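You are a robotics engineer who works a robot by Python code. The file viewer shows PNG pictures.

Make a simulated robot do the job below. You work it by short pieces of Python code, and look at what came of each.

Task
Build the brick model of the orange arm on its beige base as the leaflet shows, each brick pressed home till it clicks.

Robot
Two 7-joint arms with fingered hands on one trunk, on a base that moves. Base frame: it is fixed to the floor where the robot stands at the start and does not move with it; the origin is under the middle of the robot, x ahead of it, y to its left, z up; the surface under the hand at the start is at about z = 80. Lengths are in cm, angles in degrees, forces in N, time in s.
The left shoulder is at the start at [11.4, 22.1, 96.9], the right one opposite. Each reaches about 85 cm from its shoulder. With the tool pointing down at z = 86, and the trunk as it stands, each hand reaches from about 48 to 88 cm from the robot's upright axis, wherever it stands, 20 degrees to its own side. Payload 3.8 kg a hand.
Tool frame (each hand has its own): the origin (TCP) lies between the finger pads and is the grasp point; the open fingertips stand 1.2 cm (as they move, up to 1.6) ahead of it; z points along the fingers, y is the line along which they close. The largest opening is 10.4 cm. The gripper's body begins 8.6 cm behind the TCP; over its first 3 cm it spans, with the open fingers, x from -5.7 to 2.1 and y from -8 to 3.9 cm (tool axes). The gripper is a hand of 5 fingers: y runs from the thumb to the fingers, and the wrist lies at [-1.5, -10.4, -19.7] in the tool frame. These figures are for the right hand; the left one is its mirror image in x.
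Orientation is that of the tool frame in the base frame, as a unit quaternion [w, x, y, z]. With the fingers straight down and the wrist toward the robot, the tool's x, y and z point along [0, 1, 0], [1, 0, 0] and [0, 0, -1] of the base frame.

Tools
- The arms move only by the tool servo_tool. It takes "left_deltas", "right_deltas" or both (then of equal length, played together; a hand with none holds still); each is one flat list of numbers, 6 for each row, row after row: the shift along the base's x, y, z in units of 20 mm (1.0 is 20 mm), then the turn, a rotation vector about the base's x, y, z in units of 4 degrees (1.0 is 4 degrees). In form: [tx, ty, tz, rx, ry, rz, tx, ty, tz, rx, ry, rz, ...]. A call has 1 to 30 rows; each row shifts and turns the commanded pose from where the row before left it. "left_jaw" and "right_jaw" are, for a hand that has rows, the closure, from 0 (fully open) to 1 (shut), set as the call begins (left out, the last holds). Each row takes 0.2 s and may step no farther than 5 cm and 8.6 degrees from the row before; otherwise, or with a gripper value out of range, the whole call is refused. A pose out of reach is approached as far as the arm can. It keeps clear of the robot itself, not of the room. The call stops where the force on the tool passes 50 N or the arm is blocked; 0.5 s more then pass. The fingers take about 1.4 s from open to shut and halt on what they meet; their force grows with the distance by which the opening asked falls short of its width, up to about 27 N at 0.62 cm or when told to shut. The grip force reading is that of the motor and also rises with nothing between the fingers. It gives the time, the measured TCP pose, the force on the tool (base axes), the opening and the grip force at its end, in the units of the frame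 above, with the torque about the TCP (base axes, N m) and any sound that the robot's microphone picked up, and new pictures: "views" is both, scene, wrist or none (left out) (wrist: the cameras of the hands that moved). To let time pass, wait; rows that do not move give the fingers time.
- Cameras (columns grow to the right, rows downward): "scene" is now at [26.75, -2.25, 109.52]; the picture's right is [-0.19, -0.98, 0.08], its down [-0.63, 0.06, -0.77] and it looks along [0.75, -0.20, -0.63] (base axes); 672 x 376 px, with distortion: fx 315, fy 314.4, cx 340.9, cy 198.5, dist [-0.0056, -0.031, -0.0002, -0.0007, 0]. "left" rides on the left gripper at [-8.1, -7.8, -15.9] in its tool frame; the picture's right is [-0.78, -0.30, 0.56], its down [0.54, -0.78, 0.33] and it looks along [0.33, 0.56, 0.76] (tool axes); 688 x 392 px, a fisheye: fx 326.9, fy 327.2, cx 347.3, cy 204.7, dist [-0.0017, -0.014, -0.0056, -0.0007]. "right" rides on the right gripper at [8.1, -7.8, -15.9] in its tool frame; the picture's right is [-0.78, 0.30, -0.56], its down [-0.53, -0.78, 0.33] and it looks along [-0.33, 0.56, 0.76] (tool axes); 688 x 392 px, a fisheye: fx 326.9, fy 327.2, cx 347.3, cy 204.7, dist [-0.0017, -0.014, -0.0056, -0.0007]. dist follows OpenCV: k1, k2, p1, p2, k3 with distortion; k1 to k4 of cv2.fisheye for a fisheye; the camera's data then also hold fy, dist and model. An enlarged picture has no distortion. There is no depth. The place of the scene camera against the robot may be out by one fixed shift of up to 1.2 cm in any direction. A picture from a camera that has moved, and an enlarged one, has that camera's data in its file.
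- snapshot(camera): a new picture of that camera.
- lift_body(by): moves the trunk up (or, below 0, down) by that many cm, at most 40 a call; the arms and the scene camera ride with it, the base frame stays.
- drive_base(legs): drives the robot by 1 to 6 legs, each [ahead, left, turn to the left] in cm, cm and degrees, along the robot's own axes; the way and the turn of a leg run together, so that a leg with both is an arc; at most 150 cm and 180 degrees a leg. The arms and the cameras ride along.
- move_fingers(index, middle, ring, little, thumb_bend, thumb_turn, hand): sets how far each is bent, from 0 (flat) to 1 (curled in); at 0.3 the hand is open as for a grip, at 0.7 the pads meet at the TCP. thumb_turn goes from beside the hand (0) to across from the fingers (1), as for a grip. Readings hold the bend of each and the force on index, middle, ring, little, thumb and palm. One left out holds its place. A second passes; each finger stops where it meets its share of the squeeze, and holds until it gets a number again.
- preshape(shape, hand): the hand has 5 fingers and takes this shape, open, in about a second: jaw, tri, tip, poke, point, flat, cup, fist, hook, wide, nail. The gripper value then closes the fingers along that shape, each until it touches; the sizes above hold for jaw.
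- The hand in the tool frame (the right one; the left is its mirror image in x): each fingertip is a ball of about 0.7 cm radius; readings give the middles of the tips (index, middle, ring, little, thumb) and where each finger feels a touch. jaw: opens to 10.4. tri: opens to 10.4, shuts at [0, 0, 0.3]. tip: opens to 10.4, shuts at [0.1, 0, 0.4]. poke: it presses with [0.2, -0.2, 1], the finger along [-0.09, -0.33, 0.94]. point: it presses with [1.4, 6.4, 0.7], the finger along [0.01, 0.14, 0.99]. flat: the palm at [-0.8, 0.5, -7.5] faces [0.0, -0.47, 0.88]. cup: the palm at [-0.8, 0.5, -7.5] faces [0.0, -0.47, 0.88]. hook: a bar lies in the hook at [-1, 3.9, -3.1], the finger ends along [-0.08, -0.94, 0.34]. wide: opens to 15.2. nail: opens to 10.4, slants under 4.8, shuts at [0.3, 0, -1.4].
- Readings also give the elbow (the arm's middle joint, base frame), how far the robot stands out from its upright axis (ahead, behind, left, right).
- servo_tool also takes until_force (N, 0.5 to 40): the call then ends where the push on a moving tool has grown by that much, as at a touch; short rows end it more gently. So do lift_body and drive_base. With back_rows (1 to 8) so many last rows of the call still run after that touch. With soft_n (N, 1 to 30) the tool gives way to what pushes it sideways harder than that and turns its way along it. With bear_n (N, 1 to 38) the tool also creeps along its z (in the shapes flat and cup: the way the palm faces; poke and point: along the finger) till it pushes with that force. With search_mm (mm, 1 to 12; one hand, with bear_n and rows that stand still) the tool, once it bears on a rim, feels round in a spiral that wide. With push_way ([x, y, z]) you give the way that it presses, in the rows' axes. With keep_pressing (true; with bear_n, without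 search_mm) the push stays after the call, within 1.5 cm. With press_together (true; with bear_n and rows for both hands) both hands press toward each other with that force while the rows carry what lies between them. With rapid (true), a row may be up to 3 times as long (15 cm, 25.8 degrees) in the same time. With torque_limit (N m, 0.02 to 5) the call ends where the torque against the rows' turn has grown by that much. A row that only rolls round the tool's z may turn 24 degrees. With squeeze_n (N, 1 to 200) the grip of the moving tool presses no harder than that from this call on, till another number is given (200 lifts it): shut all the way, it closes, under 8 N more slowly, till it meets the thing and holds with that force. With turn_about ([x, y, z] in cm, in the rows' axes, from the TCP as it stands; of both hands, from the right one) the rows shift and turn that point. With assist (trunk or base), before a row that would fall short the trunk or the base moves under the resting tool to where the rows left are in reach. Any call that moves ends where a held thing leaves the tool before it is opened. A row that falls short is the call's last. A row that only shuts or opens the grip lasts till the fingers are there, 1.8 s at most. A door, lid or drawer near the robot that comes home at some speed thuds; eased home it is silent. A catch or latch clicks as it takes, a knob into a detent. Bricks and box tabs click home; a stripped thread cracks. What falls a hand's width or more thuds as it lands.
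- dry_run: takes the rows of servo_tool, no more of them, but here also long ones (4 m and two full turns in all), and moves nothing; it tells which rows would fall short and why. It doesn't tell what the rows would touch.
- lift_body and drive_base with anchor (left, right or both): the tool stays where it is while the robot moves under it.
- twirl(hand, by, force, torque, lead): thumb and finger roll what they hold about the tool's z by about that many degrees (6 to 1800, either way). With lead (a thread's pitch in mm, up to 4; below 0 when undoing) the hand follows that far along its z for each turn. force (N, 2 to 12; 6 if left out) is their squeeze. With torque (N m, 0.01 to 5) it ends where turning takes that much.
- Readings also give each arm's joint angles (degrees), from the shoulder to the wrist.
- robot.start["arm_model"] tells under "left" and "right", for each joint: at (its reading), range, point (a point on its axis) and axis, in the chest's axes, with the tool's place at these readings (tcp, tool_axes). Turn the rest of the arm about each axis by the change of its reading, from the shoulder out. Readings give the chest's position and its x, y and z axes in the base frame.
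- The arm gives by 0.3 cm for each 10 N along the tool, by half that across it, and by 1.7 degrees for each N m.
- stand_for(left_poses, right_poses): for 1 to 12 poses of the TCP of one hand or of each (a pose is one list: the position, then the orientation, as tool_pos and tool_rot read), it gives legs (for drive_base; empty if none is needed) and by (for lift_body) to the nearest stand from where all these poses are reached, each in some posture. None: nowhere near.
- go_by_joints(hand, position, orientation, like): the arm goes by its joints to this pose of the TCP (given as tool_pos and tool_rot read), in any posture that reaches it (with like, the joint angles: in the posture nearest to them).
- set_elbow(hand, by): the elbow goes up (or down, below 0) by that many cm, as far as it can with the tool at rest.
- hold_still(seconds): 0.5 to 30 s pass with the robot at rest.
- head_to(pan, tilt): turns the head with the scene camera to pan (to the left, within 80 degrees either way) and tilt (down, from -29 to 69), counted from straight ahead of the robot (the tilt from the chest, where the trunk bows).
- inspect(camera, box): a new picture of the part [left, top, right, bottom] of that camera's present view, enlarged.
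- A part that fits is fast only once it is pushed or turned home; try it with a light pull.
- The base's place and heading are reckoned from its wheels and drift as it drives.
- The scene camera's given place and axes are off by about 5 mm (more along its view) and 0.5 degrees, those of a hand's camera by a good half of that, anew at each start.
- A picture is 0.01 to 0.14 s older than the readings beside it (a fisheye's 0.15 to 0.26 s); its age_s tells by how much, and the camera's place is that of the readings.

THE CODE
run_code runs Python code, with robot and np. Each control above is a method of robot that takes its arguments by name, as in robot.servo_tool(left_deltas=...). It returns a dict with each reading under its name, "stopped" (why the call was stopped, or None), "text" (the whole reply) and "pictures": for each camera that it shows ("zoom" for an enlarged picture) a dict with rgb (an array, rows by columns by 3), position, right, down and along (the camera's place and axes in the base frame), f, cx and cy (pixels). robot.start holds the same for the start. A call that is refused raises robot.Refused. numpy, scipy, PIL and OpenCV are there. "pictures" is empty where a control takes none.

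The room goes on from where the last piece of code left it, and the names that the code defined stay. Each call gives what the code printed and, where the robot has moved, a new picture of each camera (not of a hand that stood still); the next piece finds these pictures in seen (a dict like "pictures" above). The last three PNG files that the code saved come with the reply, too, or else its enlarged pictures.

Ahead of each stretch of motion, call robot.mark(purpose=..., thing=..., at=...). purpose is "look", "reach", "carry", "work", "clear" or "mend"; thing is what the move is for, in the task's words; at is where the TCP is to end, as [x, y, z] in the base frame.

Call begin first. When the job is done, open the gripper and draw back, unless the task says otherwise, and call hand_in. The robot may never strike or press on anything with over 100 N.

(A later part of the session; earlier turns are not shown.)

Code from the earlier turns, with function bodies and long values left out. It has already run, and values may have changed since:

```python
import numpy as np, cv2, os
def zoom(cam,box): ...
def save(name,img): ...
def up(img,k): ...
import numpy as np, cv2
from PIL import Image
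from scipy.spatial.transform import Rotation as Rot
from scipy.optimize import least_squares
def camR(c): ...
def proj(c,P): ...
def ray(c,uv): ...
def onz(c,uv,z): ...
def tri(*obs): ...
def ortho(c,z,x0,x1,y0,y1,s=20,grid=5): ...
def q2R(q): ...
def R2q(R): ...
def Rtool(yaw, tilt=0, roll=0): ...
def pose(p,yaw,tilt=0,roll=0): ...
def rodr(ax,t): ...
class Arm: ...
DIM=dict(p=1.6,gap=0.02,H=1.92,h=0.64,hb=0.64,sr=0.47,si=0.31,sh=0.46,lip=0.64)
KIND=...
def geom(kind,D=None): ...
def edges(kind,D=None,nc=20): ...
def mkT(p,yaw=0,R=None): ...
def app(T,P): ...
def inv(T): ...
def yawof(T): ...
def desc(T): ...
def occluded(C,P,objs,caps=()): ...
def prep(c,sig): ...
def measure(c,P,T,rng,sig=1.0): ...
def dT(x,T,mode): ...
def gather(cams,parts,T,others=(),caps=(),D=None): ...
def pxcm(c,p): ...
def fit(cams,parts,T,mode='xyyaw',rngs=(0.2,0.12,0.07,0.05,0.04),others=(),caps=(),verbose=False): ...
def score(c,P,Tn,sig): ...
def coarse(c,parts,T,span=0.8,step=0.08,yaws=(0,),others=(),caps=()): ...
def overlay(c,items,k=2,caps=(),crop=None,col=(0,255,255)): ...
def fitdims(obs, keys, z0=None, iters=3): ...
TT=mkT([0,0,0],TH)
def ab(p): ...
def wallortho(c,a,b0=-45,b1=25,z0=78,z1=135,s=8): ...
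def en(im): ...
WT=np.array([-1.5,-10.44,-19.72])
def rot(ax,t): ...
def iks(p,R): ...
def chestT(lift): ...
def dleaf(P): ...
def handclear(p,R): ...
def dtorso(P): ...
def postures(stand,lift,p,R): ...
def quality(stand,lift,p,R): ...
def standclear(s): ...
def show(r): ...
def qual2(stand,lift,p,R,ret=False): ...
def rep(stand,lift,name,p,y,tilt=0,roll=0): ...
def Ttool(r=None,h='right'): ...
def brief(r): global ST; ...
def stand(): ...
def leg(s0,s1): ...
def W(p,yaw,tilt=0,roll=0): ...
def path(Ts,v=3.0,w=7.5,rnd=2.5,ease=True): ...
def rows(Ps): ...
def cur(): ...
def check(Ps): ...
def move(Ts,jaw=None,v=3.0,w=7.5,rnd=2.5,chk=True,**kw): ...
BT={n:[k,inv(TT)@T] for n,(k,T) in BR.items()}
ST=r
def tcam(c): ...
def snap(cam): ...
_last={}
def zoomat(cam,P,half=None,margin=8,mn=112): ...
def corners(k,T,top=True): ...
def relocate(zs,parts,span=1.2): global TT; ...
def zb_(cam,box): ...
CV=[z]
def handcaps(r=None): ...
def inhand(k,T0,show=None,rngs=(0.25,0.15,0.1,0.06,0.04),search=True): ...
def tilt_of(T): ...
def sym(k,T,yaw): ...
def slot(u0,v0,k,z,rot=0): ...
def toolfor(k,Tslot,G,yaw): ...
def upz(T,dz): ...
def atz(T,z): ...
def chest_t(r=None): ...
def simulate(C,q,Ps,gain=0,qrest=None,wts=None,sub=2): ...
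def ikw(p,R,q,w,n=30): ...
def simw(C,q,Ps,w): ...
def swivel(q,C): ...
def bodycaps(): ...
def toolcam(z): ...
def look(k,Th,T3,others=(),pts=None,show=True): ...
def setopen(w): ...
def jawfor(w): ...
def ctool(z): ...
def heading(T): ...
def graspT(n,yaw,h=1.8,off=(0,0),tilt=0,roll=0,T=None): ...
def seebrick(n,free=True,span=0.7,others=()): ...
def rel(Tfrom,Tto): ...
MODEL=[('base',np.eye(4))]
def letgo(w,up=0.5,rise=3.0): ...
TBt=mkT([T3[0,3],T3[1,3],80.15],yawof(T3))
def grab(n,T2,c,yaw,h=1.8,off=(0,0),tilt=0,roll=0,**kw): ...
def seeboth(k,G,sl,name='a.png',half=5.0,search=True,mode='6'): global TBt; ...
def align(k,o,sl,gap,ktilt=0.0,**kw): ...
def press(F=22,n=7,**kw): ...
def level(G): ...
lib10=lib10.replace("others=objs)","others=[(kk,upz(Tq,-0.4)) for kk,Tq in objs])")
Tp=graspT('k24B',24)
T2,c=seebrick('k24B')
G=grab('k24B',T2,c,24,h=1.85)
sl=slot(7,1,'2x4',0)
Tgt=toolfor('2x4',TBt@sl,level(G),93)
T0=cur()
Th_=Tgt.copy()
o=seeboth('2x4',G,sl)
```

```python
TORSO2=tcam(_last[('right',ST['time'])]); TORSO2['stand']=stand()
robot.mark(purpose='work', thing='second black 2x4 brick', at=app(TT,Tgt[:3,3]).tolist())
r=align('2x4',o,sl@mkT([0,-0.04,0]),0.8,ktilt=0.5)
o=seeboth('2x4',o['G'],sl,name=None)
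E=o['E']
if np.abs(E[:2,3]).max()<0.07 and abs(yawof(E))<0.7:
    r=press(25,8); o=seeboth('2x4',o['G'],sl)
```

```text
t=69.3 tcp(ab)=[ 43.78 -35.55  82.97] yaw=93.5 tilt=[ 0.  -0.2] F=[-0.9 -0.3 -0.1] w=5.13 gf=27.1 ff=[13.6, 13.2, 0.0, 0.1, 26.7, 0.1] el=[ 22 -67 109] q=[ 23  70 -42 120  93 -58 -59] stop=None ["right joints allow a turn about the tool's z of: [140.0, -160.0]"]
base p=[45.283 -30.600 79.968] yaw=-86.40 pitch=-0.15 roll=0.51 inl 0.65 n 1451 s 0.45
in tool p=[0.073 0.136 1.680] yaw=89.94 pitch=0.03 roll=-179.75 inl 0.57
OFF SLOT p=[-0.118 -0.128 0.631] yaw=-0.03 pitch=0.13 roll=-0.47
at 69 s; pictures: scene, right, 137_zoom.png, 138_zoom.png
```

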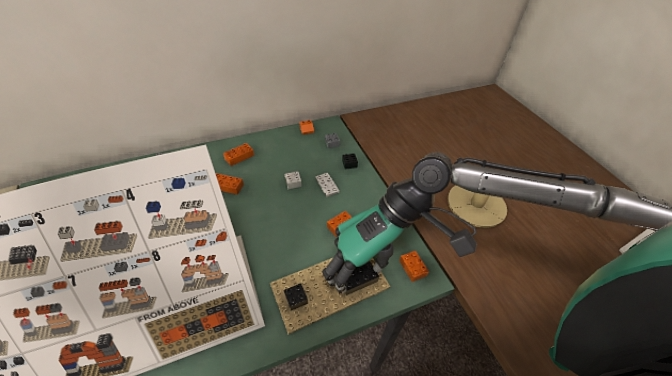

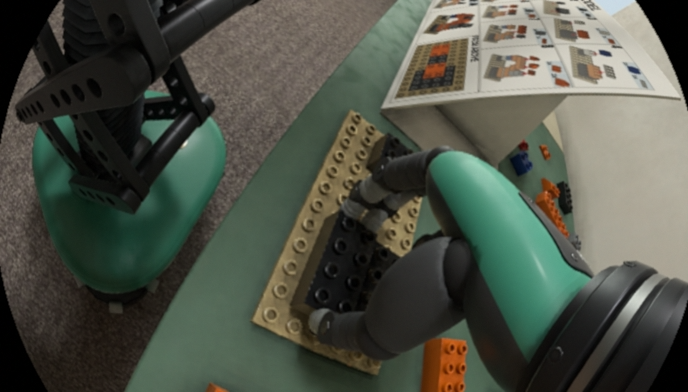

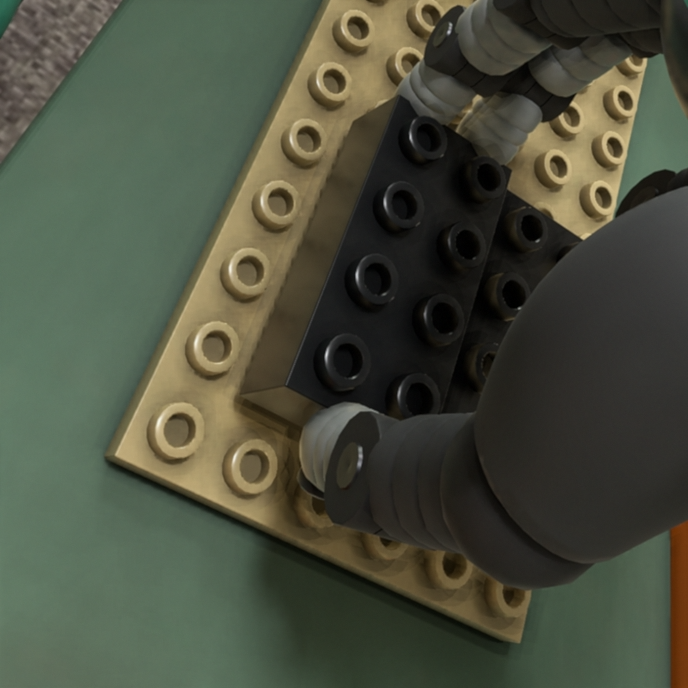

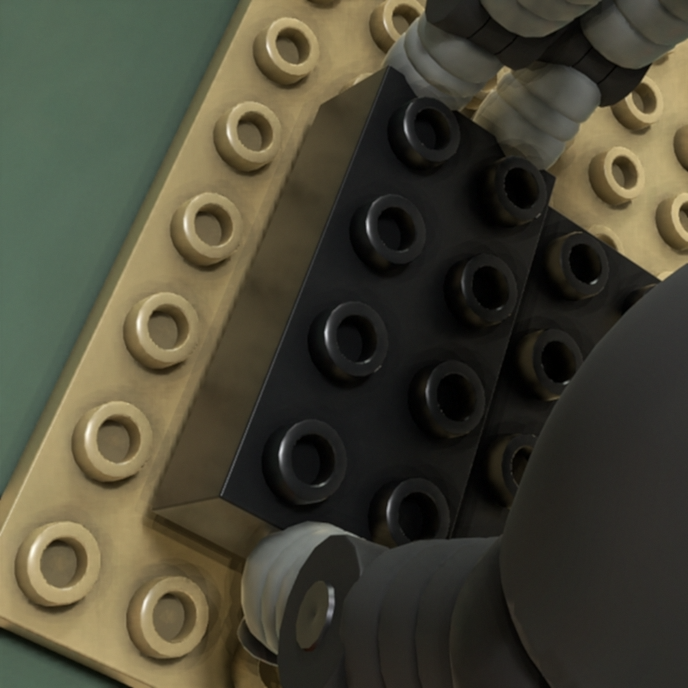

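```python
fs=sorted(f for f in os.listdir('pics') if 'scene' in f and f.endswith('png')); print(fs[-5:])
def shift(f1,f2,box):
    a,b=[np.array(Image.open('pics/'+f).convert('L'),np.float32)[box[1]:box[3],box[0]:box[2]] for f in (f1,f2)]
    M=np.eye(2,3,dtype=np.float32); cv2.findTransformECC(a,b,M,cv2.MOTION_TRANSLATION); return M[:,2]
for i in (-4,-3,-2):
    print(fs[i],fs[i+1],shift(fs[i],fs[i+1],(268,272,318,335)),'leaflet',shift(fs[i],fs[i+1],(150,270,250,350)))
```

```text
['112_scene.png', '117_scene.png', '123_scene.png', '134_scene.png', '139_scene.png']
117_scene.png 123_scene.png [0.24 0.14] leaflet [-0.5   0.65]
123_scene.png 134_scene.png [0.04 0.19] leaflet [0.05 0.2 ]
134_scene.png 139_scene.png [ 0.06 -0.11] leaflet [-0.   -0.09]
at 69 s; pictures: none, as the robot has not moved
```

```python
def settle(k,o,sl,gap=0.68,tol=0.065,F=25,n=8,tries=2,bias=(0,0),ktilt=0.0):
    for i in range(tries+1):
        E=o['E']; e=E[:2,3]-np.array(bias); g=geom(k)
        if np.abs(e).max()<tol and abs(np.radians(yawof(E)))*g['L']<0.045 and E[2,3]<1.05: break
        if i==tries: print('NOT ALIGNED'); return o,None
        align(k,o,sl@mkT([bias[0],bias[1],0]),gap,ktilt=ktilt); o=seeboth(k,o['G'],sl,name=None)
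    r=press(F,n); o=seeboth(k,o['G'],sl); return o,r
o,r=settle('2x4',o,sl,bias=(0,-0.02))
```

```text
t=70.0 tcp(ab)=[ 43.93 -35.51  83.22] yaw=93.5 tilt=[-0.  -0.5] F=[ 0.6  0.3 -0.4] w=5.13 gf=26.8 ff=[14.4, 12.6, 0.1, 0.0, 26.9, 0.0] el=[ 21 -67 109] q=[ 23  70 -42 120  93 -58 -59] stop=None ["right joints allow a turn about the tool's z of: [140.0, -160.0]"]
base p=[45.215 -30.636 80.188] yaw=-86.44 pitch=-0.26 roll=0.57 inl 0.63 n 1521 s 0.42
in tool p=[0.154 0.072 1.581] yaw=90.13 pitch=-0.27 roll=-178.87 inl 0.56
OFF SLOT p=[0.041 -0.044 0.658] yaw=-0.24 pitch=-0.03 roll=-1.30
t=71.7 tcp(ab)=[ 44.03 -35.56  82.85] yaw=93.4 tilt=[-0.1 -0.8] F=[-1.7 -4.2 25.9] w=5.15 gf=26.6 ff=[13.6, 12.7, 0.0, 0.0, 29.8, 0.0] el=[ 22 -67 109] q=[ 23  70 -42 120  93 -58 -59] stop=None ["right joints allow a turn about the tool's z of: [170.0, -160.0]"]
base p=[45.291 -30.578 80.180] yaw=-86.20 pitch=-0.08 roll=0.30 inl 0.64 n 1430 s 0.53
in tool p=[0.238 -0.060 1.415] yaw=92.55 pitch=-0.46 roll=-179.16 inl 0.58
OFF SLOT p=[0.134 -0.191 0.608] yaw=-3.01 pitch=-0.27 roll=-0.44
at 72 s; pictures: scene, a.png
```

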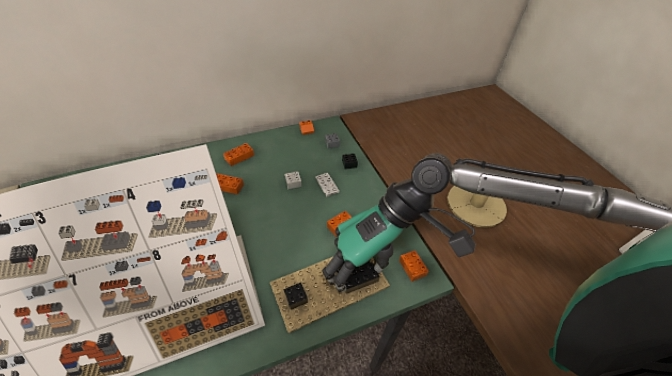

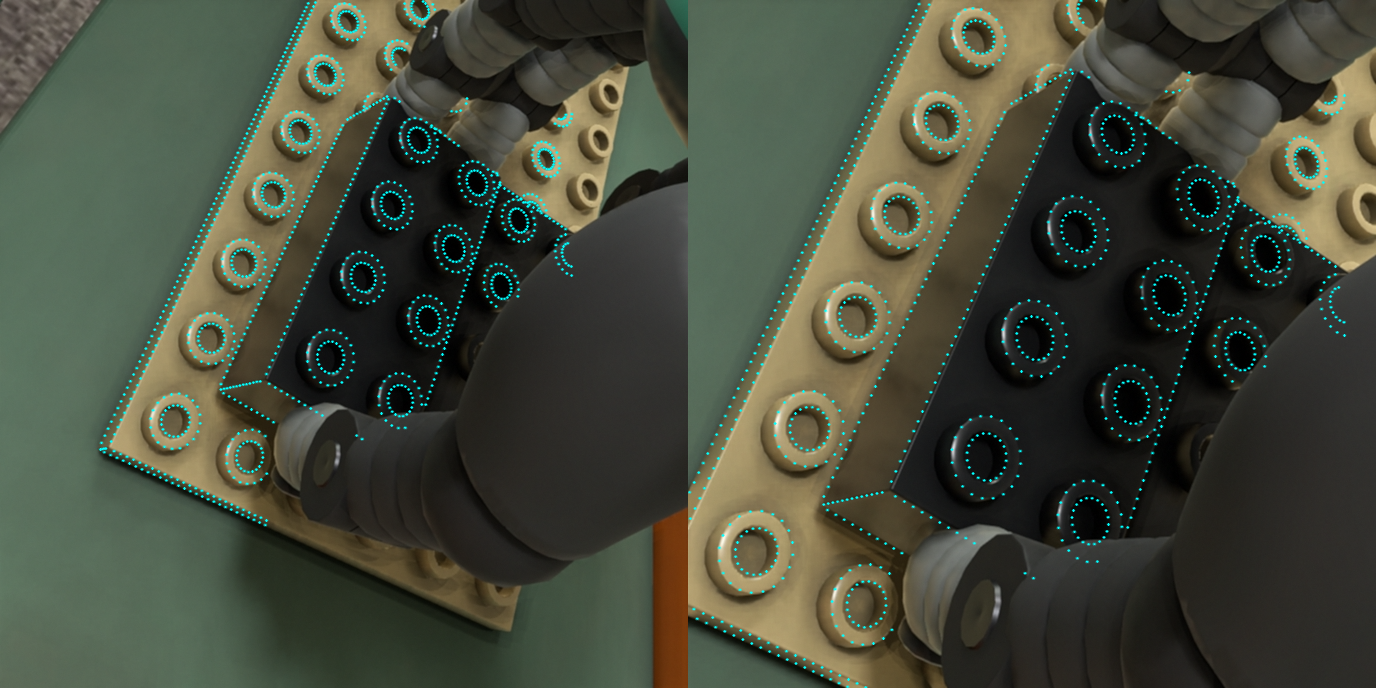

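```python
z=zb_('right',[245,245,357,357]); Tm=o['Tm']
im=z['rgb']; save('a.png',up(im,2))
zs=zoomat('scene',corners('2x4',TBt@sl)+[0,0.7,-1.8]); save('b.png',up(zs['rgb'],1.5))
```

```text
at 72 s; pictures: a.png, b.png
```

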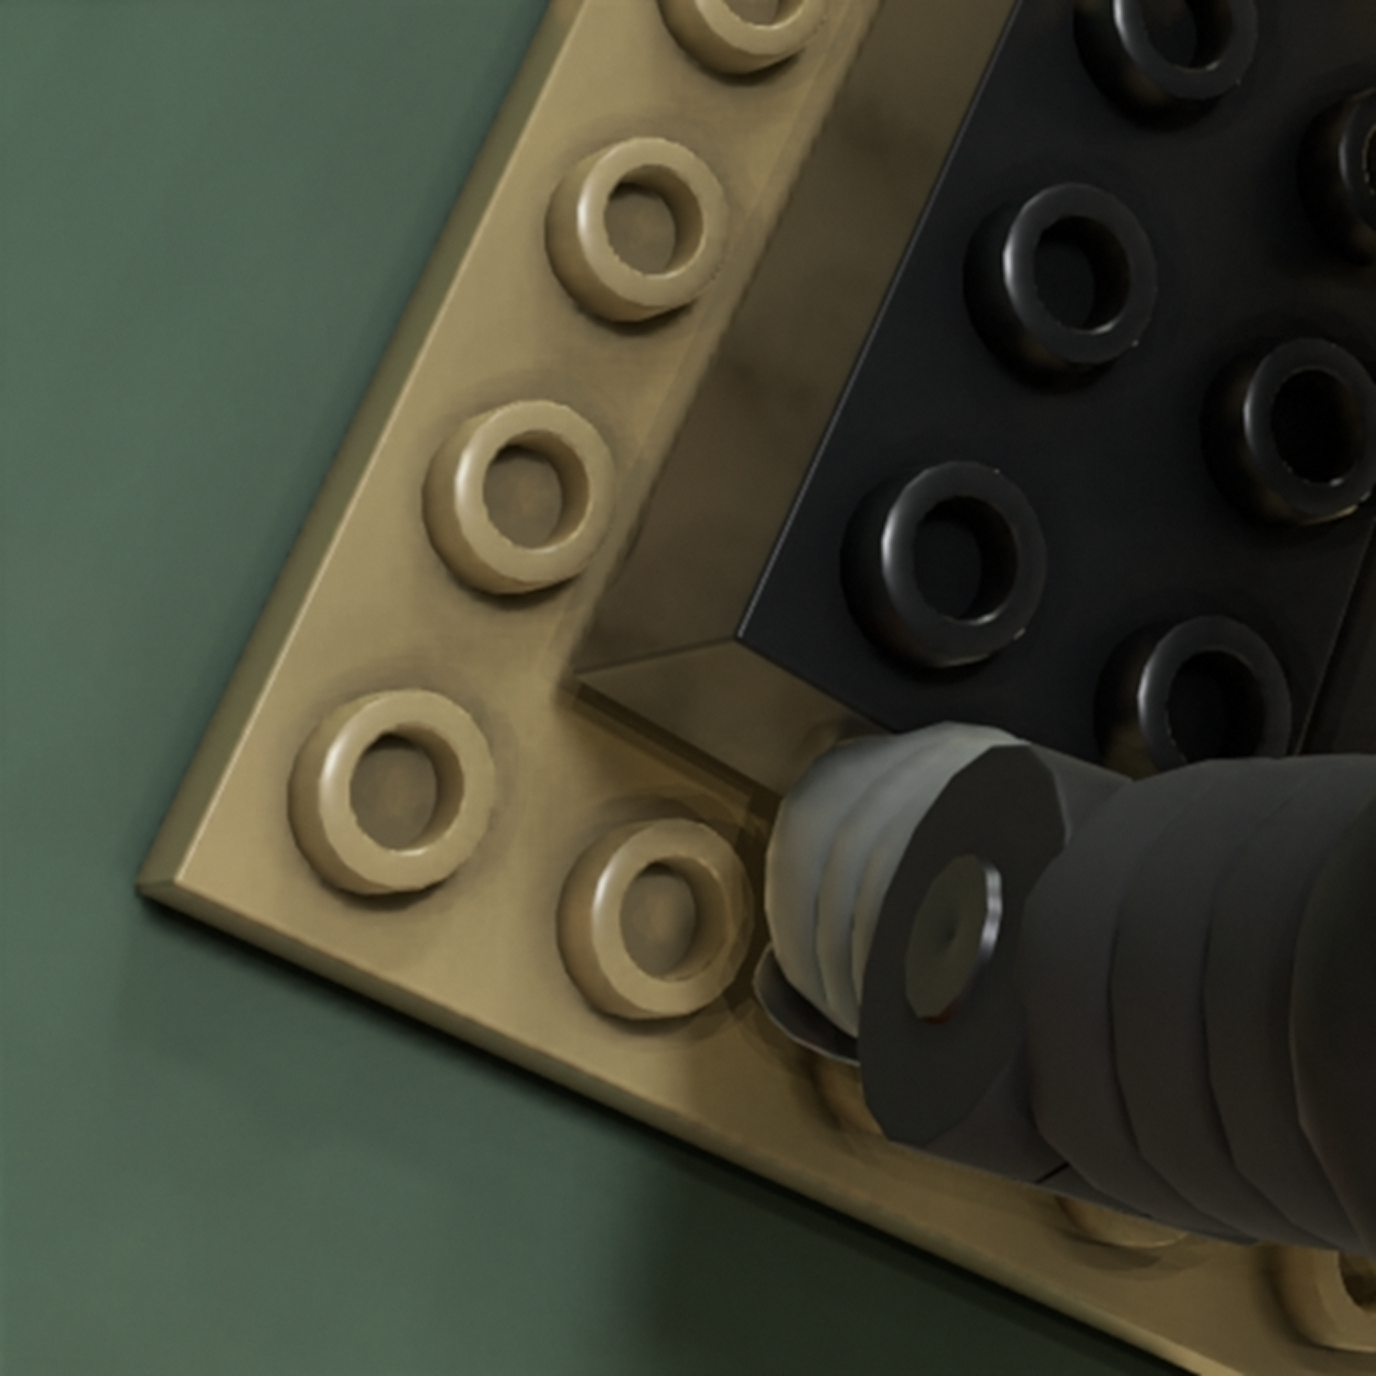

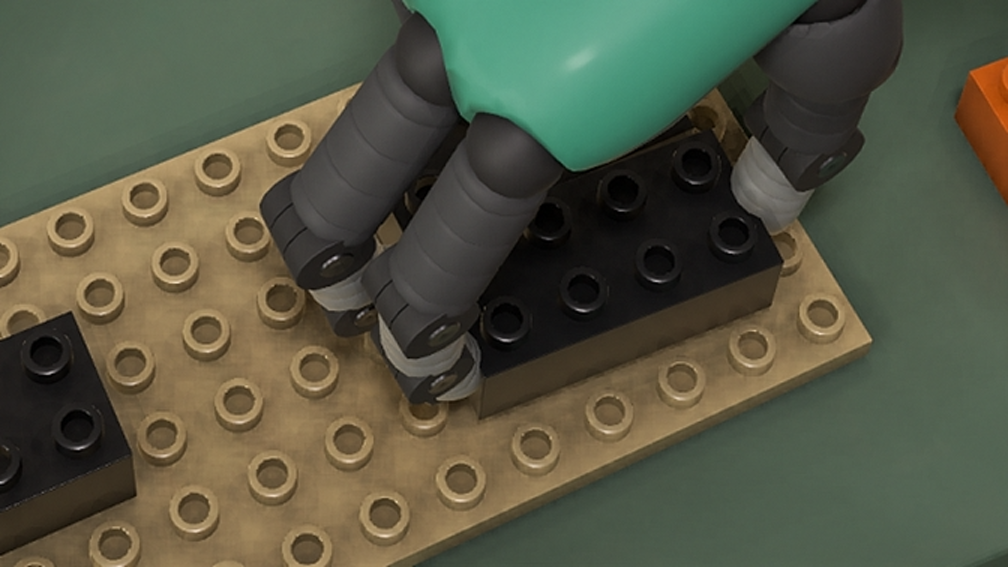

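```python
lib11=r'''
def gather(cams,parts,T,others=(),caps=(),D=None):
    out=[]; objs=[(k,T@Tp) for k,Tp in parts]+list(others)
    E=[edges(k,D) for k,_ in parts]
    P=np.vstack([app(Tp,e[0]) for e,(k,Tp) in zip(E,parts)]); Tn=np.vstack([e[1]@Tp[:3,:3].T for e,(k,Tp) in zip(E,parts)]); G=np.concatenate([e[2] for e in E])
    W_=app(T,P); nr=np.cross(Tn@T[:3,:3].T,T[:3,2])
    for c in cams:
        u=proj(c,W_); h,w=c['rgb'].shape[:2]; d=(W_-c['position'])[:,:2]; d/=np.linalg.norm(d,axis=1,keepdims=True)
        idx=np.where((u[:,0]>0)&(u[:,0]<w)&(u[:,1]>0)&(u[:,1]<h)&((G!=2)|((nr[:,:2]*d).sum(1)>-0.1)))[0]
        if len(idx): idx=idx[~occluded(c['position'],W_[idx],objs,c.get('caps',caps))]
        out.append(idx)
    return P,Tn,G,out
def movecam(c,T):
    """the camera seen from frame T"""
    d=dict(c); Ti=inv(T); d['position']=app(Ti,c['position']); d['right'],d['down'],d['along']=camR(c)@Ti[:3,:3].T
    if 'caps' in c: d['caps']=[(app(Ti,p),r) for p,r in c['caps']]
    return d
SOFF=np.array([0.2,0.7,1.8])
def armcaps():
    Tt=cur(); w=app(Tt,WT); e=ab(ST['right_elbow'])
    return bodycaps()+[(w+(e-w)*t,3.0) for t in np.linspace(0,1,12)]+[(w,4.8),(app(Tt,[8.7,-8.8,-17.2]),2.3),(app(Tt,[4.5,-8.3,-16.5]),1.6)]+[(app(Tt,[x,1.8,-9]),2.0) for x in(-4,-2,0.5)]+[(app(Tt,[-1.5,-1.5,-11]),3.6)]
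def scenecam(P,margin=6):
    z=zoomat('scene',np.asarray(P)-SOFF,margin=margin); c=tcam(z); c['position']=c['position']+SOFF; c['caps']=armcaps(); return c
def fitscene(c,T0,oth,span=0.6):
    T,s=coarse(c,MODEL,T0,span=span,step=0.06,yaws=(-0.7,0,0.7),others=oth)
    T,i=fit(c,MODEL,T,'xyzyaw',rngs=(0.15,0.1,0.08),others=oth); T,i=fit(c,MODEL,T,'6',rngs=(0.07,0.06),others=oth); i['s']=s
    return T,i
def see2(k,G,sl,name='a.png',scene=True,half=5.0):
    global TBt,SOFF
    Ts=TBt@sl; Tn=cur()
    pts=np.vstack([app(Tn,[[-1.5,y,0] for y in(-3,3)]),app(TBt,[[np.clip(sl[0,3]+du,-9.6,9.6),v,0.5] for du in(-half,half) for v in(-4.8,4.8)])])
    zp=zoomat('right',pts); cp=tcam(zp); cp['caps']=bodycaps(); Tn=ctool(zp); Th=Tn@G
    zh=zoomat('right',np.vstack([corners(k,Th),corners(k,Ts)]),margin=12); ch=tcam(zh); ch['caps']=cp['caps']
    oth=[(k,Th)]
    T,s=coarse(cp,MODEL,TBt,span=0.6,step=0.06,yaws=(-1,0,1),others=oth)
    T,i1=fit([cp],MODEL,T,'xyzyaw',rngs=(0.12,0.1,0.07),others=oth); T,i1=fit([cp,ch],MODEL,T,'6',rngs=(0.07,0.05,0.04),others=oth)
    low=[(kk,upz(Tq,-0.4)) for kk,Tq in MODEL]; c1=movecam(ch,T); X=inv(T)@Th
    X,s2=coarse(c1,k,X,span=0.24,step=0.04,yaws=(-3,-1.5,0,1.5,3),caps=c1['caps'])
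    X,i2=fit(c1,k,X,'6',rngs=(0.12,0.08,0.06,0.04),others=low)
    txt='base %s inl %.2f n %d\n hand cam: %s inl %.2f'%(desc(T),i1['inl'],i1['n'],desc(sym(k,inv(sl)@X,0)),i2['inl'])
    ims=[overlay(c1,MODEL+[(k,X)],k=1)]; c2=None
    if scene:
        cs=scenecam(np.vstack([corners(k,Th),app(TBt,[[np.clip(sl[0,3]+du,-9.6,9.6),v,0.5] for du in(-half,half) for v in(-4.8,4.8)])]))
        try:
            T2,i3=fitscene(cs,T,[(k,T@X)]); c2=movecam(cs,T2); nv=len(gather([c2],[(k,np.eye(4))],X,low)[3][0])
            txt+='\n scene: model inl %.2f n %d s %.2f off %s, brick points %d'%(i3['inl'],i3['n'],i3['s'],np.round(T[:3,3]-T2[:3,3],2),nv)
            if i3['inl']>0.6 and i3['n']>250:
                SOFF=SOFF+0.7*(T[:3,3]-T2[:3,3])
                if nv>50: X,i4=fit([c1,c2],k,X,'6',rngs=(0.1,0.08,0.06,0.04),others=low); txt+=' both inl %.2f'%i4['inl']
            im=overlay(c2,MODEL+[(k,X)],k=1); ims=[overlay(c1,MODEL+[(k,X)],k=1),np.vstack([im,c2['rgb'][:688-len(im)]])]
        except Exception as e: txt+=' scene failed %s'%e
    Th=T@X; G=inv(Tn)@Th; E=sym(k,inv(sl)@X,0)
    print(txt+'\n in tool %s\n OFF SLOT %s'%(desc(G),desc(E)))
    if name: save(name,np.hstack(ims))
    TBt=mkT(T[:3,3],yawof(T))
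    return dict(G=G,E=E,Tm=T,Th=Th,Tn=Tn,cp=cp,ch=ch,c1=c1,c2=c2,X=X)
'''
open('lib11.py','w').write(lib11); exec(lib11)
cs=scenecam(corners('base',TBt)); 
g=geom('base'); T2s,s=coarse(cs,MODEL,TBt,span=1.5,step=0.1,others=[('2x4',o['Th'])]); print(s,T2s[:3,3]-TBt[:3,3])
T2s,i=fitscene(cs,T2s,[('2x4',o['Th'])]); print(desc(T2s),i); SOFF=SOFF+TBt[:3,3]-T2s[:3,3]; print(SOFF)
o=see2('2x4',o['G'],sl)
z['caps']=bodycaps()
```

```text
0.5368353571266693 [-0.2 -0.1  0. ]
p=[45.031 -30.697 80.279] yaw=-85.99 pitch=-0.23 roll=-0.18 {'n': 2122, 'inl': 0.88, 'rms': 0.5, 'sd': array([0.01, 0.  , 0.01, 0.06, 0.06, 0.02]), 's': 0.531050915375942}
[0.46 0.82 1.7 ]
base p=[45.294 -30.591 80.198] yaw=-86.28 pitch=-0.38 roll=0.49 inl 0.62 n 1172
 hand cam: p=[0.146 -0.199 0.594] yaw=-2.96 pitch=-0.15 roll=-0.94 inl 0.56
 scene: model inl 0.68 n 1533 s 0.52 off [-0.02  0.01  0.1 ], brick points 339 both inl 0.55
 in tool p=[0.229 -0.057 1.424] yaw=92.51 pitch=-0.41 roll=-179.03
 OFF SLOT p=[0.127 -0.174 0.561] yaw=-2.89 pitch=0.07 roll=-0.77
at 72 s; pictures: a.png
```

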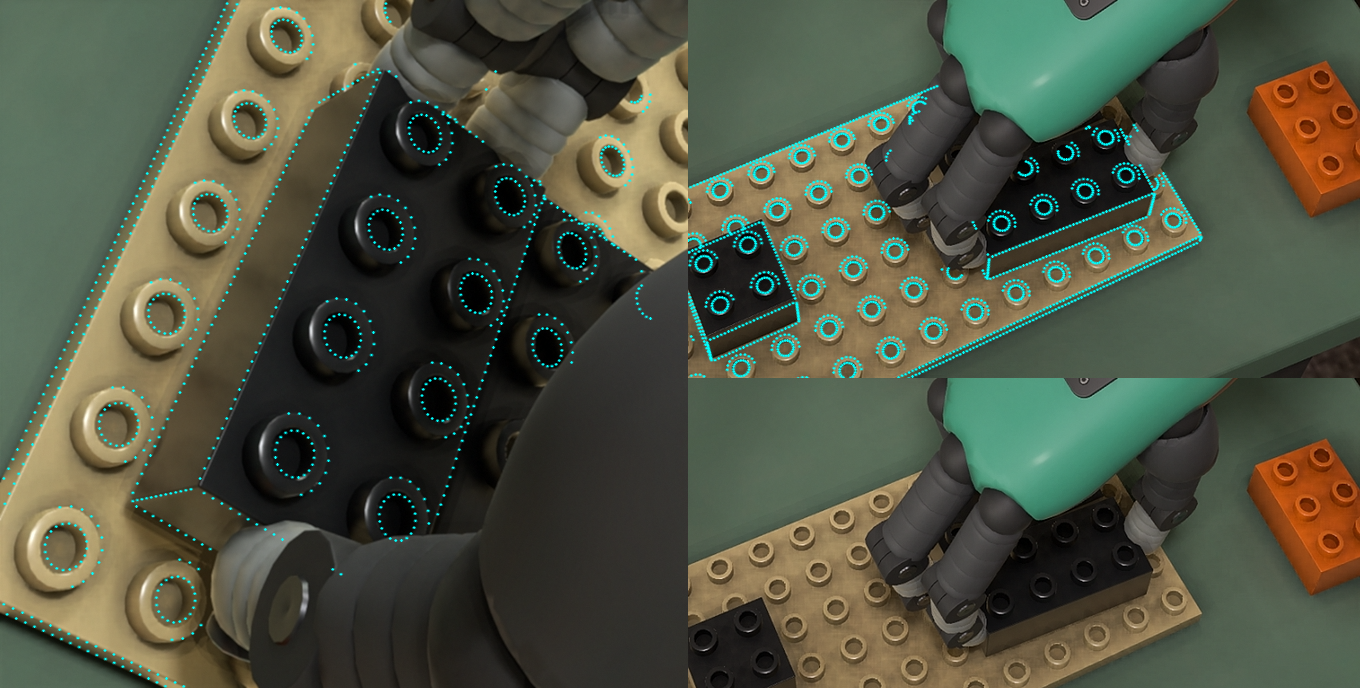

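```python
def dimfit(views,keys,iters=3,rg=0.07):
    # views: list of [cam, kind, T, others]; every view has its own 6-dof pose
    for it in range(iters):
        M=[]
        for v in views:
            c,k,T,oth=v; T,inf=fit(c,k,T,'6',rngs=(0.08,0.05),others=oth); v[2]=T
            P,Tn,G_,vis=gather([c],[(k,np.eye(4))],T,oth); idx=vis[0]
            q,n,w=measure(c,app(T,P[idx]),Tn[idx]@T[:3,:3].T,max(2,rg*pxcm(c,T[:3,3]))); M.append((idx,q,n,np.sqrt(w),inf['inl']))
        def res(x):
            D=dict(DIM)
            for i,kk in enumerate(keys): D[kk]=DIM[kk]+x[i]
            E={k:edges(k,D)[0] for k in set(v[1] for v in views)}
            return np.concatenate([((proj(c,app(dT(x[len(keys)+6*j:len(keys)+6*j+6],T,'6'),E[k][idx]))-q)*n).sum(1)*w for j,((c,k,T,oth),(idx,q,n,w,_)) in enumerate(zip(views,M))])
        s=least_squares(res,np.zeros(len(keys)+6*len(views)),loss='cauchy',f_scale=0.7,max_nfev=20)
        for i,kk in enumerate(keys): DIM[kk]+=s.x[i]
        for j,v in enumerate(views): v[2]=dT(s.x[len(keys)+6*j:len(keys)+6*j+6],v[2],'6')
        print({k:round(float(DIM[k]),3) for k in keys},[m[4] for m in M])
DIM0=dict(DIM)
oth=[(k,o['Tm']@T) for k,T in MODEL[1:]]+[('2x4',o['Th'])]
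vs=[[z,'base',o['Tm'],oth],[o['cp'],'base',o['Tm'],oth],[o['c2'],'base',np.eye(4),MODEL[1:]+[('2x4',o['X'])]],[tcam(CV[1]),'base',mkT([44.8,-30.7,79.9],-87),[]]]
vs[3][2]=coarse(vs[3][0],'base',vs[3][2],span=0.6,step=0.05,yaws=(-0.5,0,0.5))[0]
dimfit(vs,['gap','hb','sr','si','sh'])
print([desc(v[2]) for v in vs])
for k,T in MODEL[1:2]:
    T2,i=fit(o['c2'],k,vs[2][2]@T,'xyz',rngs=(0.15,0.1,0.06)); print(desc(inv(vs[2][2]@T)@T2),i)
save('a.png',overlay(z,[('base',vs[0][2]),('2x4',o['Th'])],k=2)[500:,:900])
```

```text
{'gap': 0.049, 'hb': 0.586, 'sr': 0.459, 'si': 0.29, 'sh': 0.402} [0.63, 0.75, 0.74, 0.67]
{'gap': 0.052, 'hb': 0.589, 'sr': 0.458, 'si': 0.293, 'sh': 0.401} [0.81, 0.94, 0.93, 0.96]
{'gap': 0.052, 'hb': 0.59, 'sr': 0.458, 'si': 0.293, 'sh': 0.4} [0.84, 0.93, 0.93, 0.96]
['p=[45.274 -30.632 80.189] yaw=-86.41 pitch=-0.55 roll=0.48', 'p=[45.252 -30.618 80.212] yaw=-86.29 pitch=-0.18 roll=0.25', 'p=[-0.041 -0.097 0.203] yaw=0.04 pitch=0.67 roll=-0.46', 'p=[44.880 -30.531 79.847] yaw=-86.95 pitch=-0.16 roll=0.18']
p=[0.009 0.041 0.091] yaw=-0.00 pitch=0.00 roll=-0.00 {'n': 274, 'inl': 0.75, 'rms': 0.38, 'sd': array([0.01, 0.04, 0.08])}
at 72 s; pictures: a.png
```

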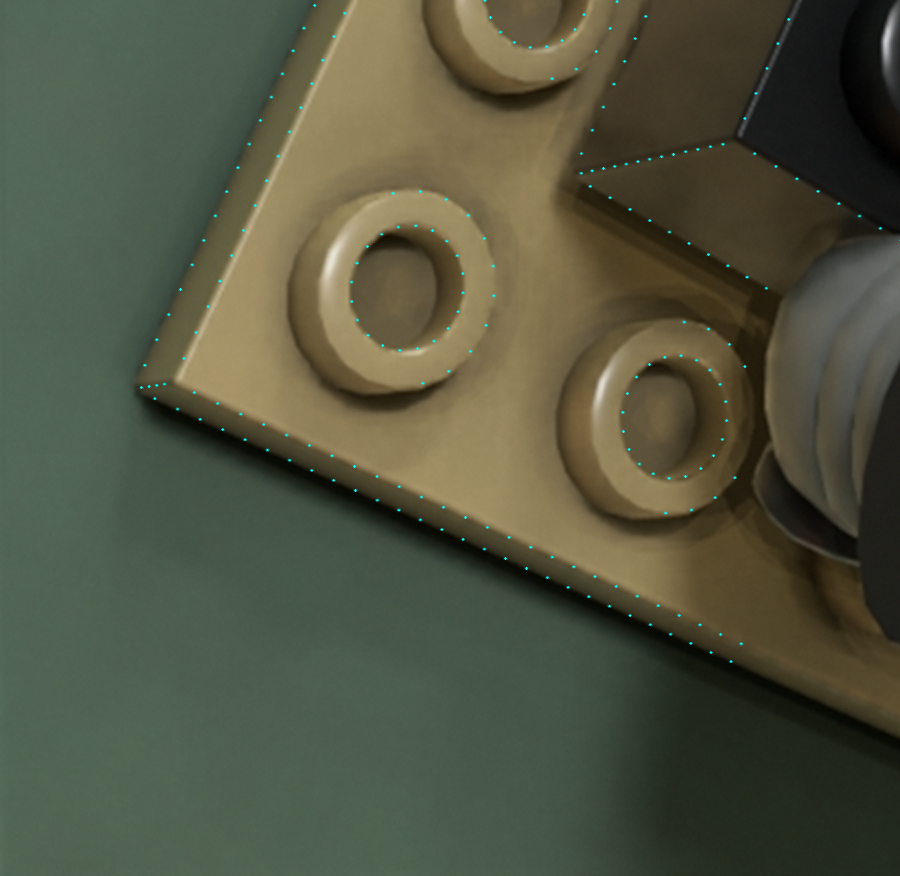

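```python
vs=[]
cs=scenecam(corners(*BT['o23B'])); k,T=BT['o23B']; T,s=coarse(cs,k,T,span=0.8,step=0.06); vs.append([cs,k,T,[]])
vs.append([c,'2x4',T2 if False else coarse(c,'2x4',BT['k24B'][1],span=0.6,step=0.05)[0],[]])
for n in ('w22','o24A'):
    k,T=BT[n]; cs=scenecam(corners(k,T)); cs['caps']=[]; T,s=coarse(cs,k,T,span=1.2,step=0.08); vs.append([cs,k,T,[]])
vs.append([o['ch'],'2x4',o['Th'],[]])
k,T=BT['wp']; cs=scenecam(corners(k,T)); cs['caps']=[]; T,s=coarse(cs,k,T,span=1.2,step=0.08); vs.append([cs,k,T,[]])
for v in vs: v[2],_=fit(v[0],v[1],v[2],'xyzyaw')
gp=DIM['gap']
dimfit(vs,['gap','H','h'])
for v in vs: print(v[1],desc(v[2]))
```

```text
{'gap': 0.071, 'H': 1.895, 'h': 0.588} [0.97, 0.87, 0.95, 0.76, 0.69, 0.94]
{'gap': 0.07, 'H': 1.9, 'h': 0.589} [0.96, 0.96, 0.93, 0.78, 0.65, 0.98]
{'gap': 0.071, 'H': 1.899, 'h': 0.589} [0.96, 0.96, 0.93, 0.78, 0.65, 0.98]
2x3 p=[42.839 -46.193 80.533] yaw=1.25 pitch=0.19 roll=-0.28
2x4 p=[80.879 -32.447 80.380] yaw=24.12 pitch=0.01 roll=0.07
2x2 p=[71.655 -31.482 80.378] yaw=-4.71 pitch=-0.12 roll=0.04
2x4 p=[75.639 -17.371 80.268] yaw=54.09 pitch=0.10 roll=-0.12
2x4 p=[43.854 -35.612 81.263] yaw=90.81 pitch=0.19 roll=-0.50
p2x4 p=[68.275 -38.442 80.512] yaw=4.24 pitch=0.49 roll=0.04
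at 72 s; pictures: 157_zoom.png, 158_zoom.png, 159_zoom.png
```

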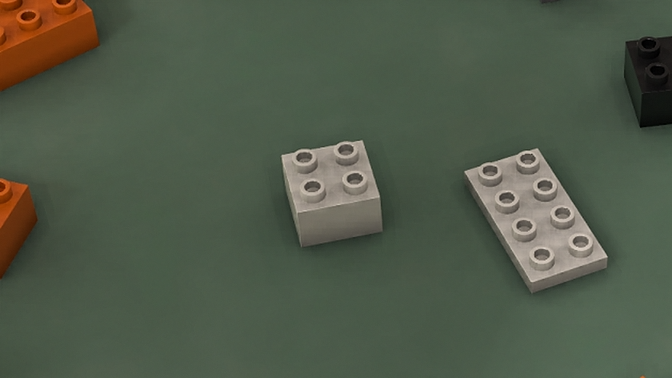

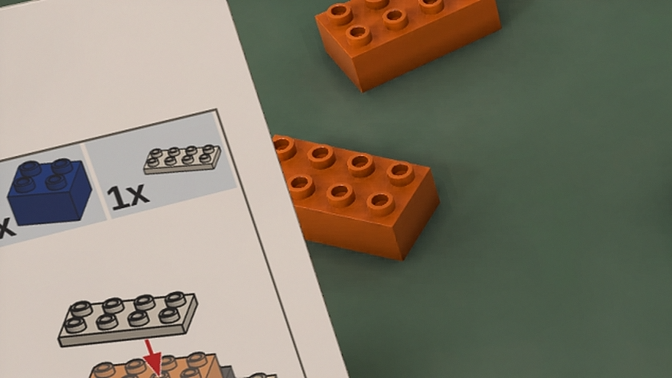

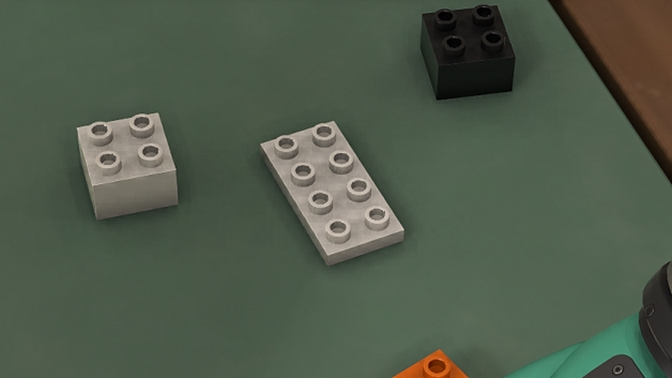

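```python
DIM.update(gap=0.065,H=1.90,h=0.59,hb=0.59,lip=0.62)
def slot(u0,v0,k,z,rot=0):
    n,m,_=KIND[k]
    if rot in(90,-90): n,m=m,n
    return mkT([(u0+n/2-6)*1.6,(v0+m/2-3)*1.6,0.61+z],rot)
MODEL[1:]=[('2x2',slot(1,2,'2x2',0)),('2x4',slot(7,3,'2x4',0))]; sl=slot(7,1,'2x4',0)
o=see2('2x4',o['G'],sl)
for cc in (o['c1'],o['c2']):
    for k,T in MODEL[1:]:
        try:
            T2,i=fit(cc,k,T,'xyz',rngs=(0.1,0.06),others=[('2x4',o['X'])]); print(k,np.round((inv(T)@T2)[:3,3],3),i['n'],i['inl'])
        except Exception as e: pass
```

```text
base p=[45.247 -30.629 80.220] yaw=-86.32 pitch=-0.22 roll=0.11 inl 0.89 n 1166
 hand cam: p=[0.067 -0.093 0.382] yaw=-2.82 pitch=0.11 roll=0.39 inl 0.66
 scene: model inl 0.90 n 1532 s 0.54 off [ 0.06 -0.07 -0.18], brick points 338 both inl 0.76
 in tool p=[0.199 -0.041 1.494] yaw=92.52 pitch=-0.29 roll=-179.83
 OFF SLOT p=[0.073 -0.098 0.391] yaw=-2.87 pitch=0.05 roll=0.41
2x4 [-0.05  0.07 -0.09] 91 0.66
2x2 [ 0.01  0.02 -0.03] 276 0.83
2x4 [ -9.23 -18.76  36.84] 248 0.17
at 72 s; pictures: a.png
```

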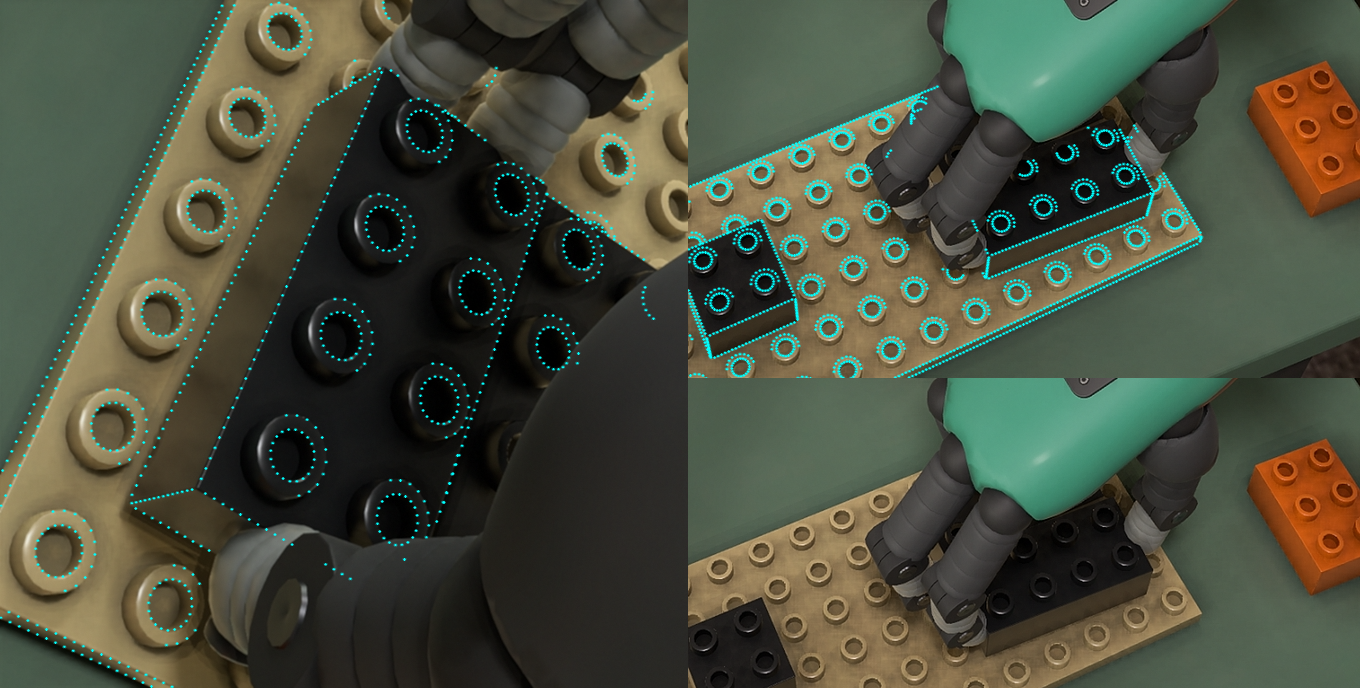

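```python
print(ST['right_fingertips'])
robot.mark(purpose='mend', thing='second black 2x4 brick', at=app(TT,cur()[:3,3]).tolist())
r=brief(robot.servo_tool(right_deltas=[0,0,0.4,0,0,0, 0,0,0.3,0,0,0.5],views='none')); print(ST['right_fingertips'])
o=see2('2x4',o['G'],sl)
```

```text
[[0.95, 3.61, 0.37], [-0.84, 3.49, 0.38], [-2.53, -0.39, -6.5], [-3.66, -0.53, -7.06], [0.29, -3.64, 0.39]]
t=72.4 tcp(ab)=[ 44.   -35.67  83.08] yaw=95.5 tilt=[ 0.2 -0.4] F=[0.7 0.4 0.9] w=5.07 gf=27.1 ff=[14.3, 12.7, 0.0, 0.0, 27.0, 0.1] el=[ 22 -67 109] q=[ 24  69 -42 120  94 -60 -61] stop=None ["right joints allow a turn about the tool's z of: [140.0, -160.0]"]
[[0.95, 3.61, 0.37], [-0.86, 3.62, 0.35], [-2.53, -0.39, -6.5], [-3.66, -0.53, -7.06], [0.24, -3.53, 0.28]]
base p=[45.114 -30.689 80.438] yaw=-84.72 pitch=-0.24 roll=-0.07 inl 0.90 n 1152
 hand cam: p=[0.069 -0.045 0.376] yaw=-1.71 pitch=0.03 roll=0.44 inl 0.71
 scene: model inl 0.91 n 1593 s 0.48 off [-0.13 -0.09  0.17], brick points 315 both inl 0.62
 in tool p=[0.162 -0.009 1.625] yaw=91.88 pitch=-0.33 roll=-179.96
 OFF SLOT p=[0.076 -0.051 0.384] yaw=-1.72 pitch=-0.06 roll=0.36
at 72 s; pictures: scene, a.png
```

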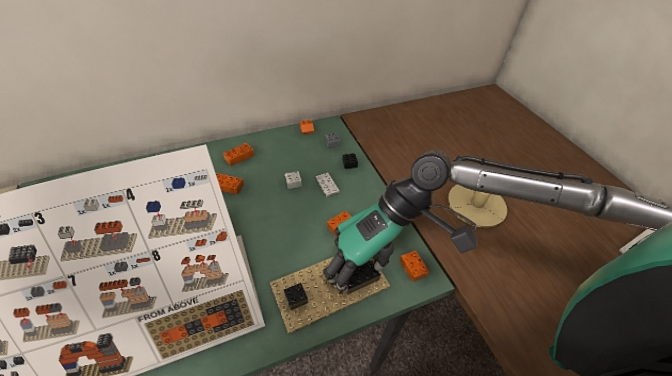

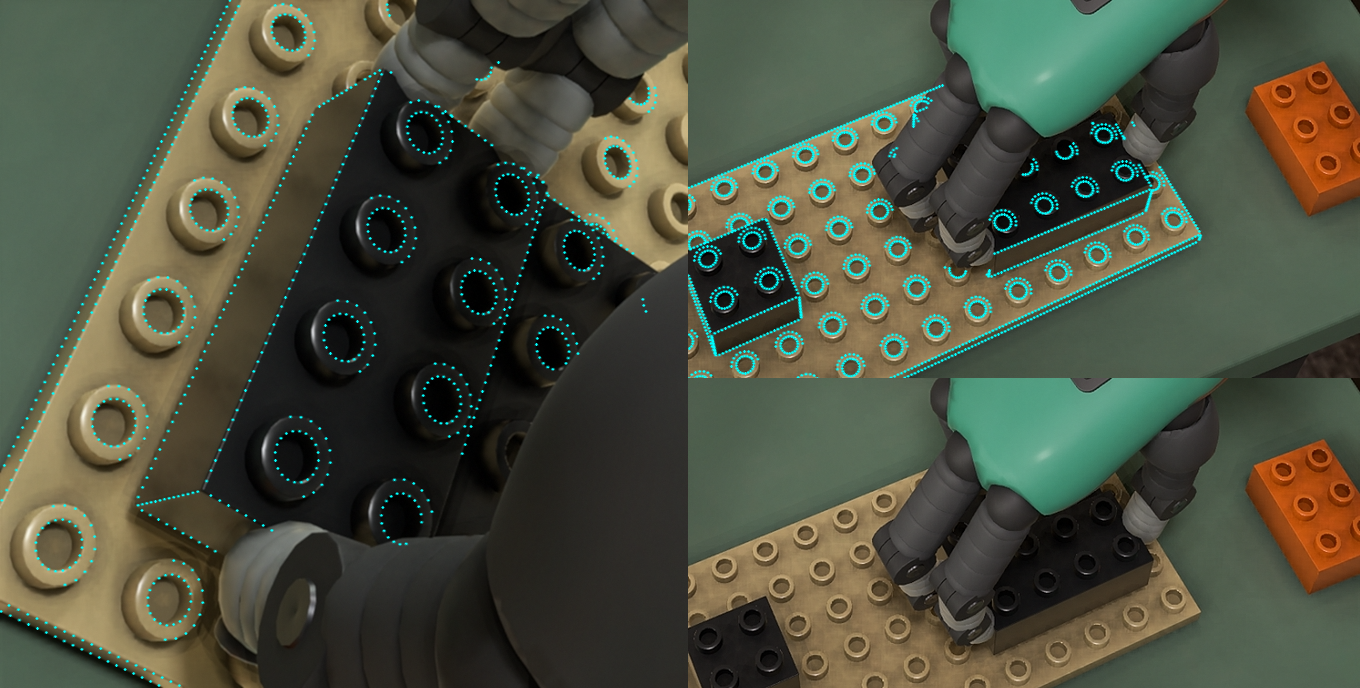

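```python
def step(k,o,sl,gap,ktilt=0.0):
    Ts=o['Tm']@sl; Th=sym(k,o['Th'],yawof(Ts)); rv=Rot.from_matrix(Ts[:3,:3]@Th[:3,:3].T).as_rotvec()*[ktilt,ktilt,1]
    Tw=mkT(app(Ts,[0,0,gap]),R=Rot.from_rotvec(rv).as_matrix()@Th[:3,:3])
    return np.array(rows([o['Tn'],Tw@inv(Th)@o['Tn']]))
d=step('2x4',o,sl,0.7); a=d*[0,0,1,0,0,0]; b=d*[1,1,0,1,1,1]
r=brief(robot.servo_tool(right_deltas=list(a)+list(b),views='none'))
o=see2('2x4',o['G'],sl,name=None)
```

```text
t=73.3 tcp(ab)=[ 44.04 -35.49  83.5 ] yaw=97.3 tilt=[-0.  -0.5] F=[-0.8 -0.5 -1.5] w=5.07 gf=27.2 ff=[14.2, 12.8, 0.0, 0.1, 26.9, 0.0] el=[ 22 -67 109] q=[ 24  69 -42 119  94 -62 -62] stop=None ["right joints allow a turn about the tool's z of: [140.0, -160.0]"]
base p=[45.092 -30.554 80.354] yaw=-85.73 pitch=-0.25 roll=0.06 inl 0.86 n 1285
 hand cam: p=[0.076 -0.053 0.858] yaw=1.68 pitch=-0.01 roll=-1.12 inl 0.71
 scene: model inl 0.91 n 1542 s 0.63 off [-0.08  0.12 -0.02], brick points 329 both inl 0.74
 in tool p=[0.183 -0.014 1.621] yaw=91.32 pitch=-0.29 roll=-178.44
 OFF SLOT p=[0.085 -0.062 0.873] yaw=1.73 pitch=-0.04 roll=-1.27
at 73 s; pictures: scene, right, 172_zoom.png, 173_zoom.png, 175_zoom.png
```

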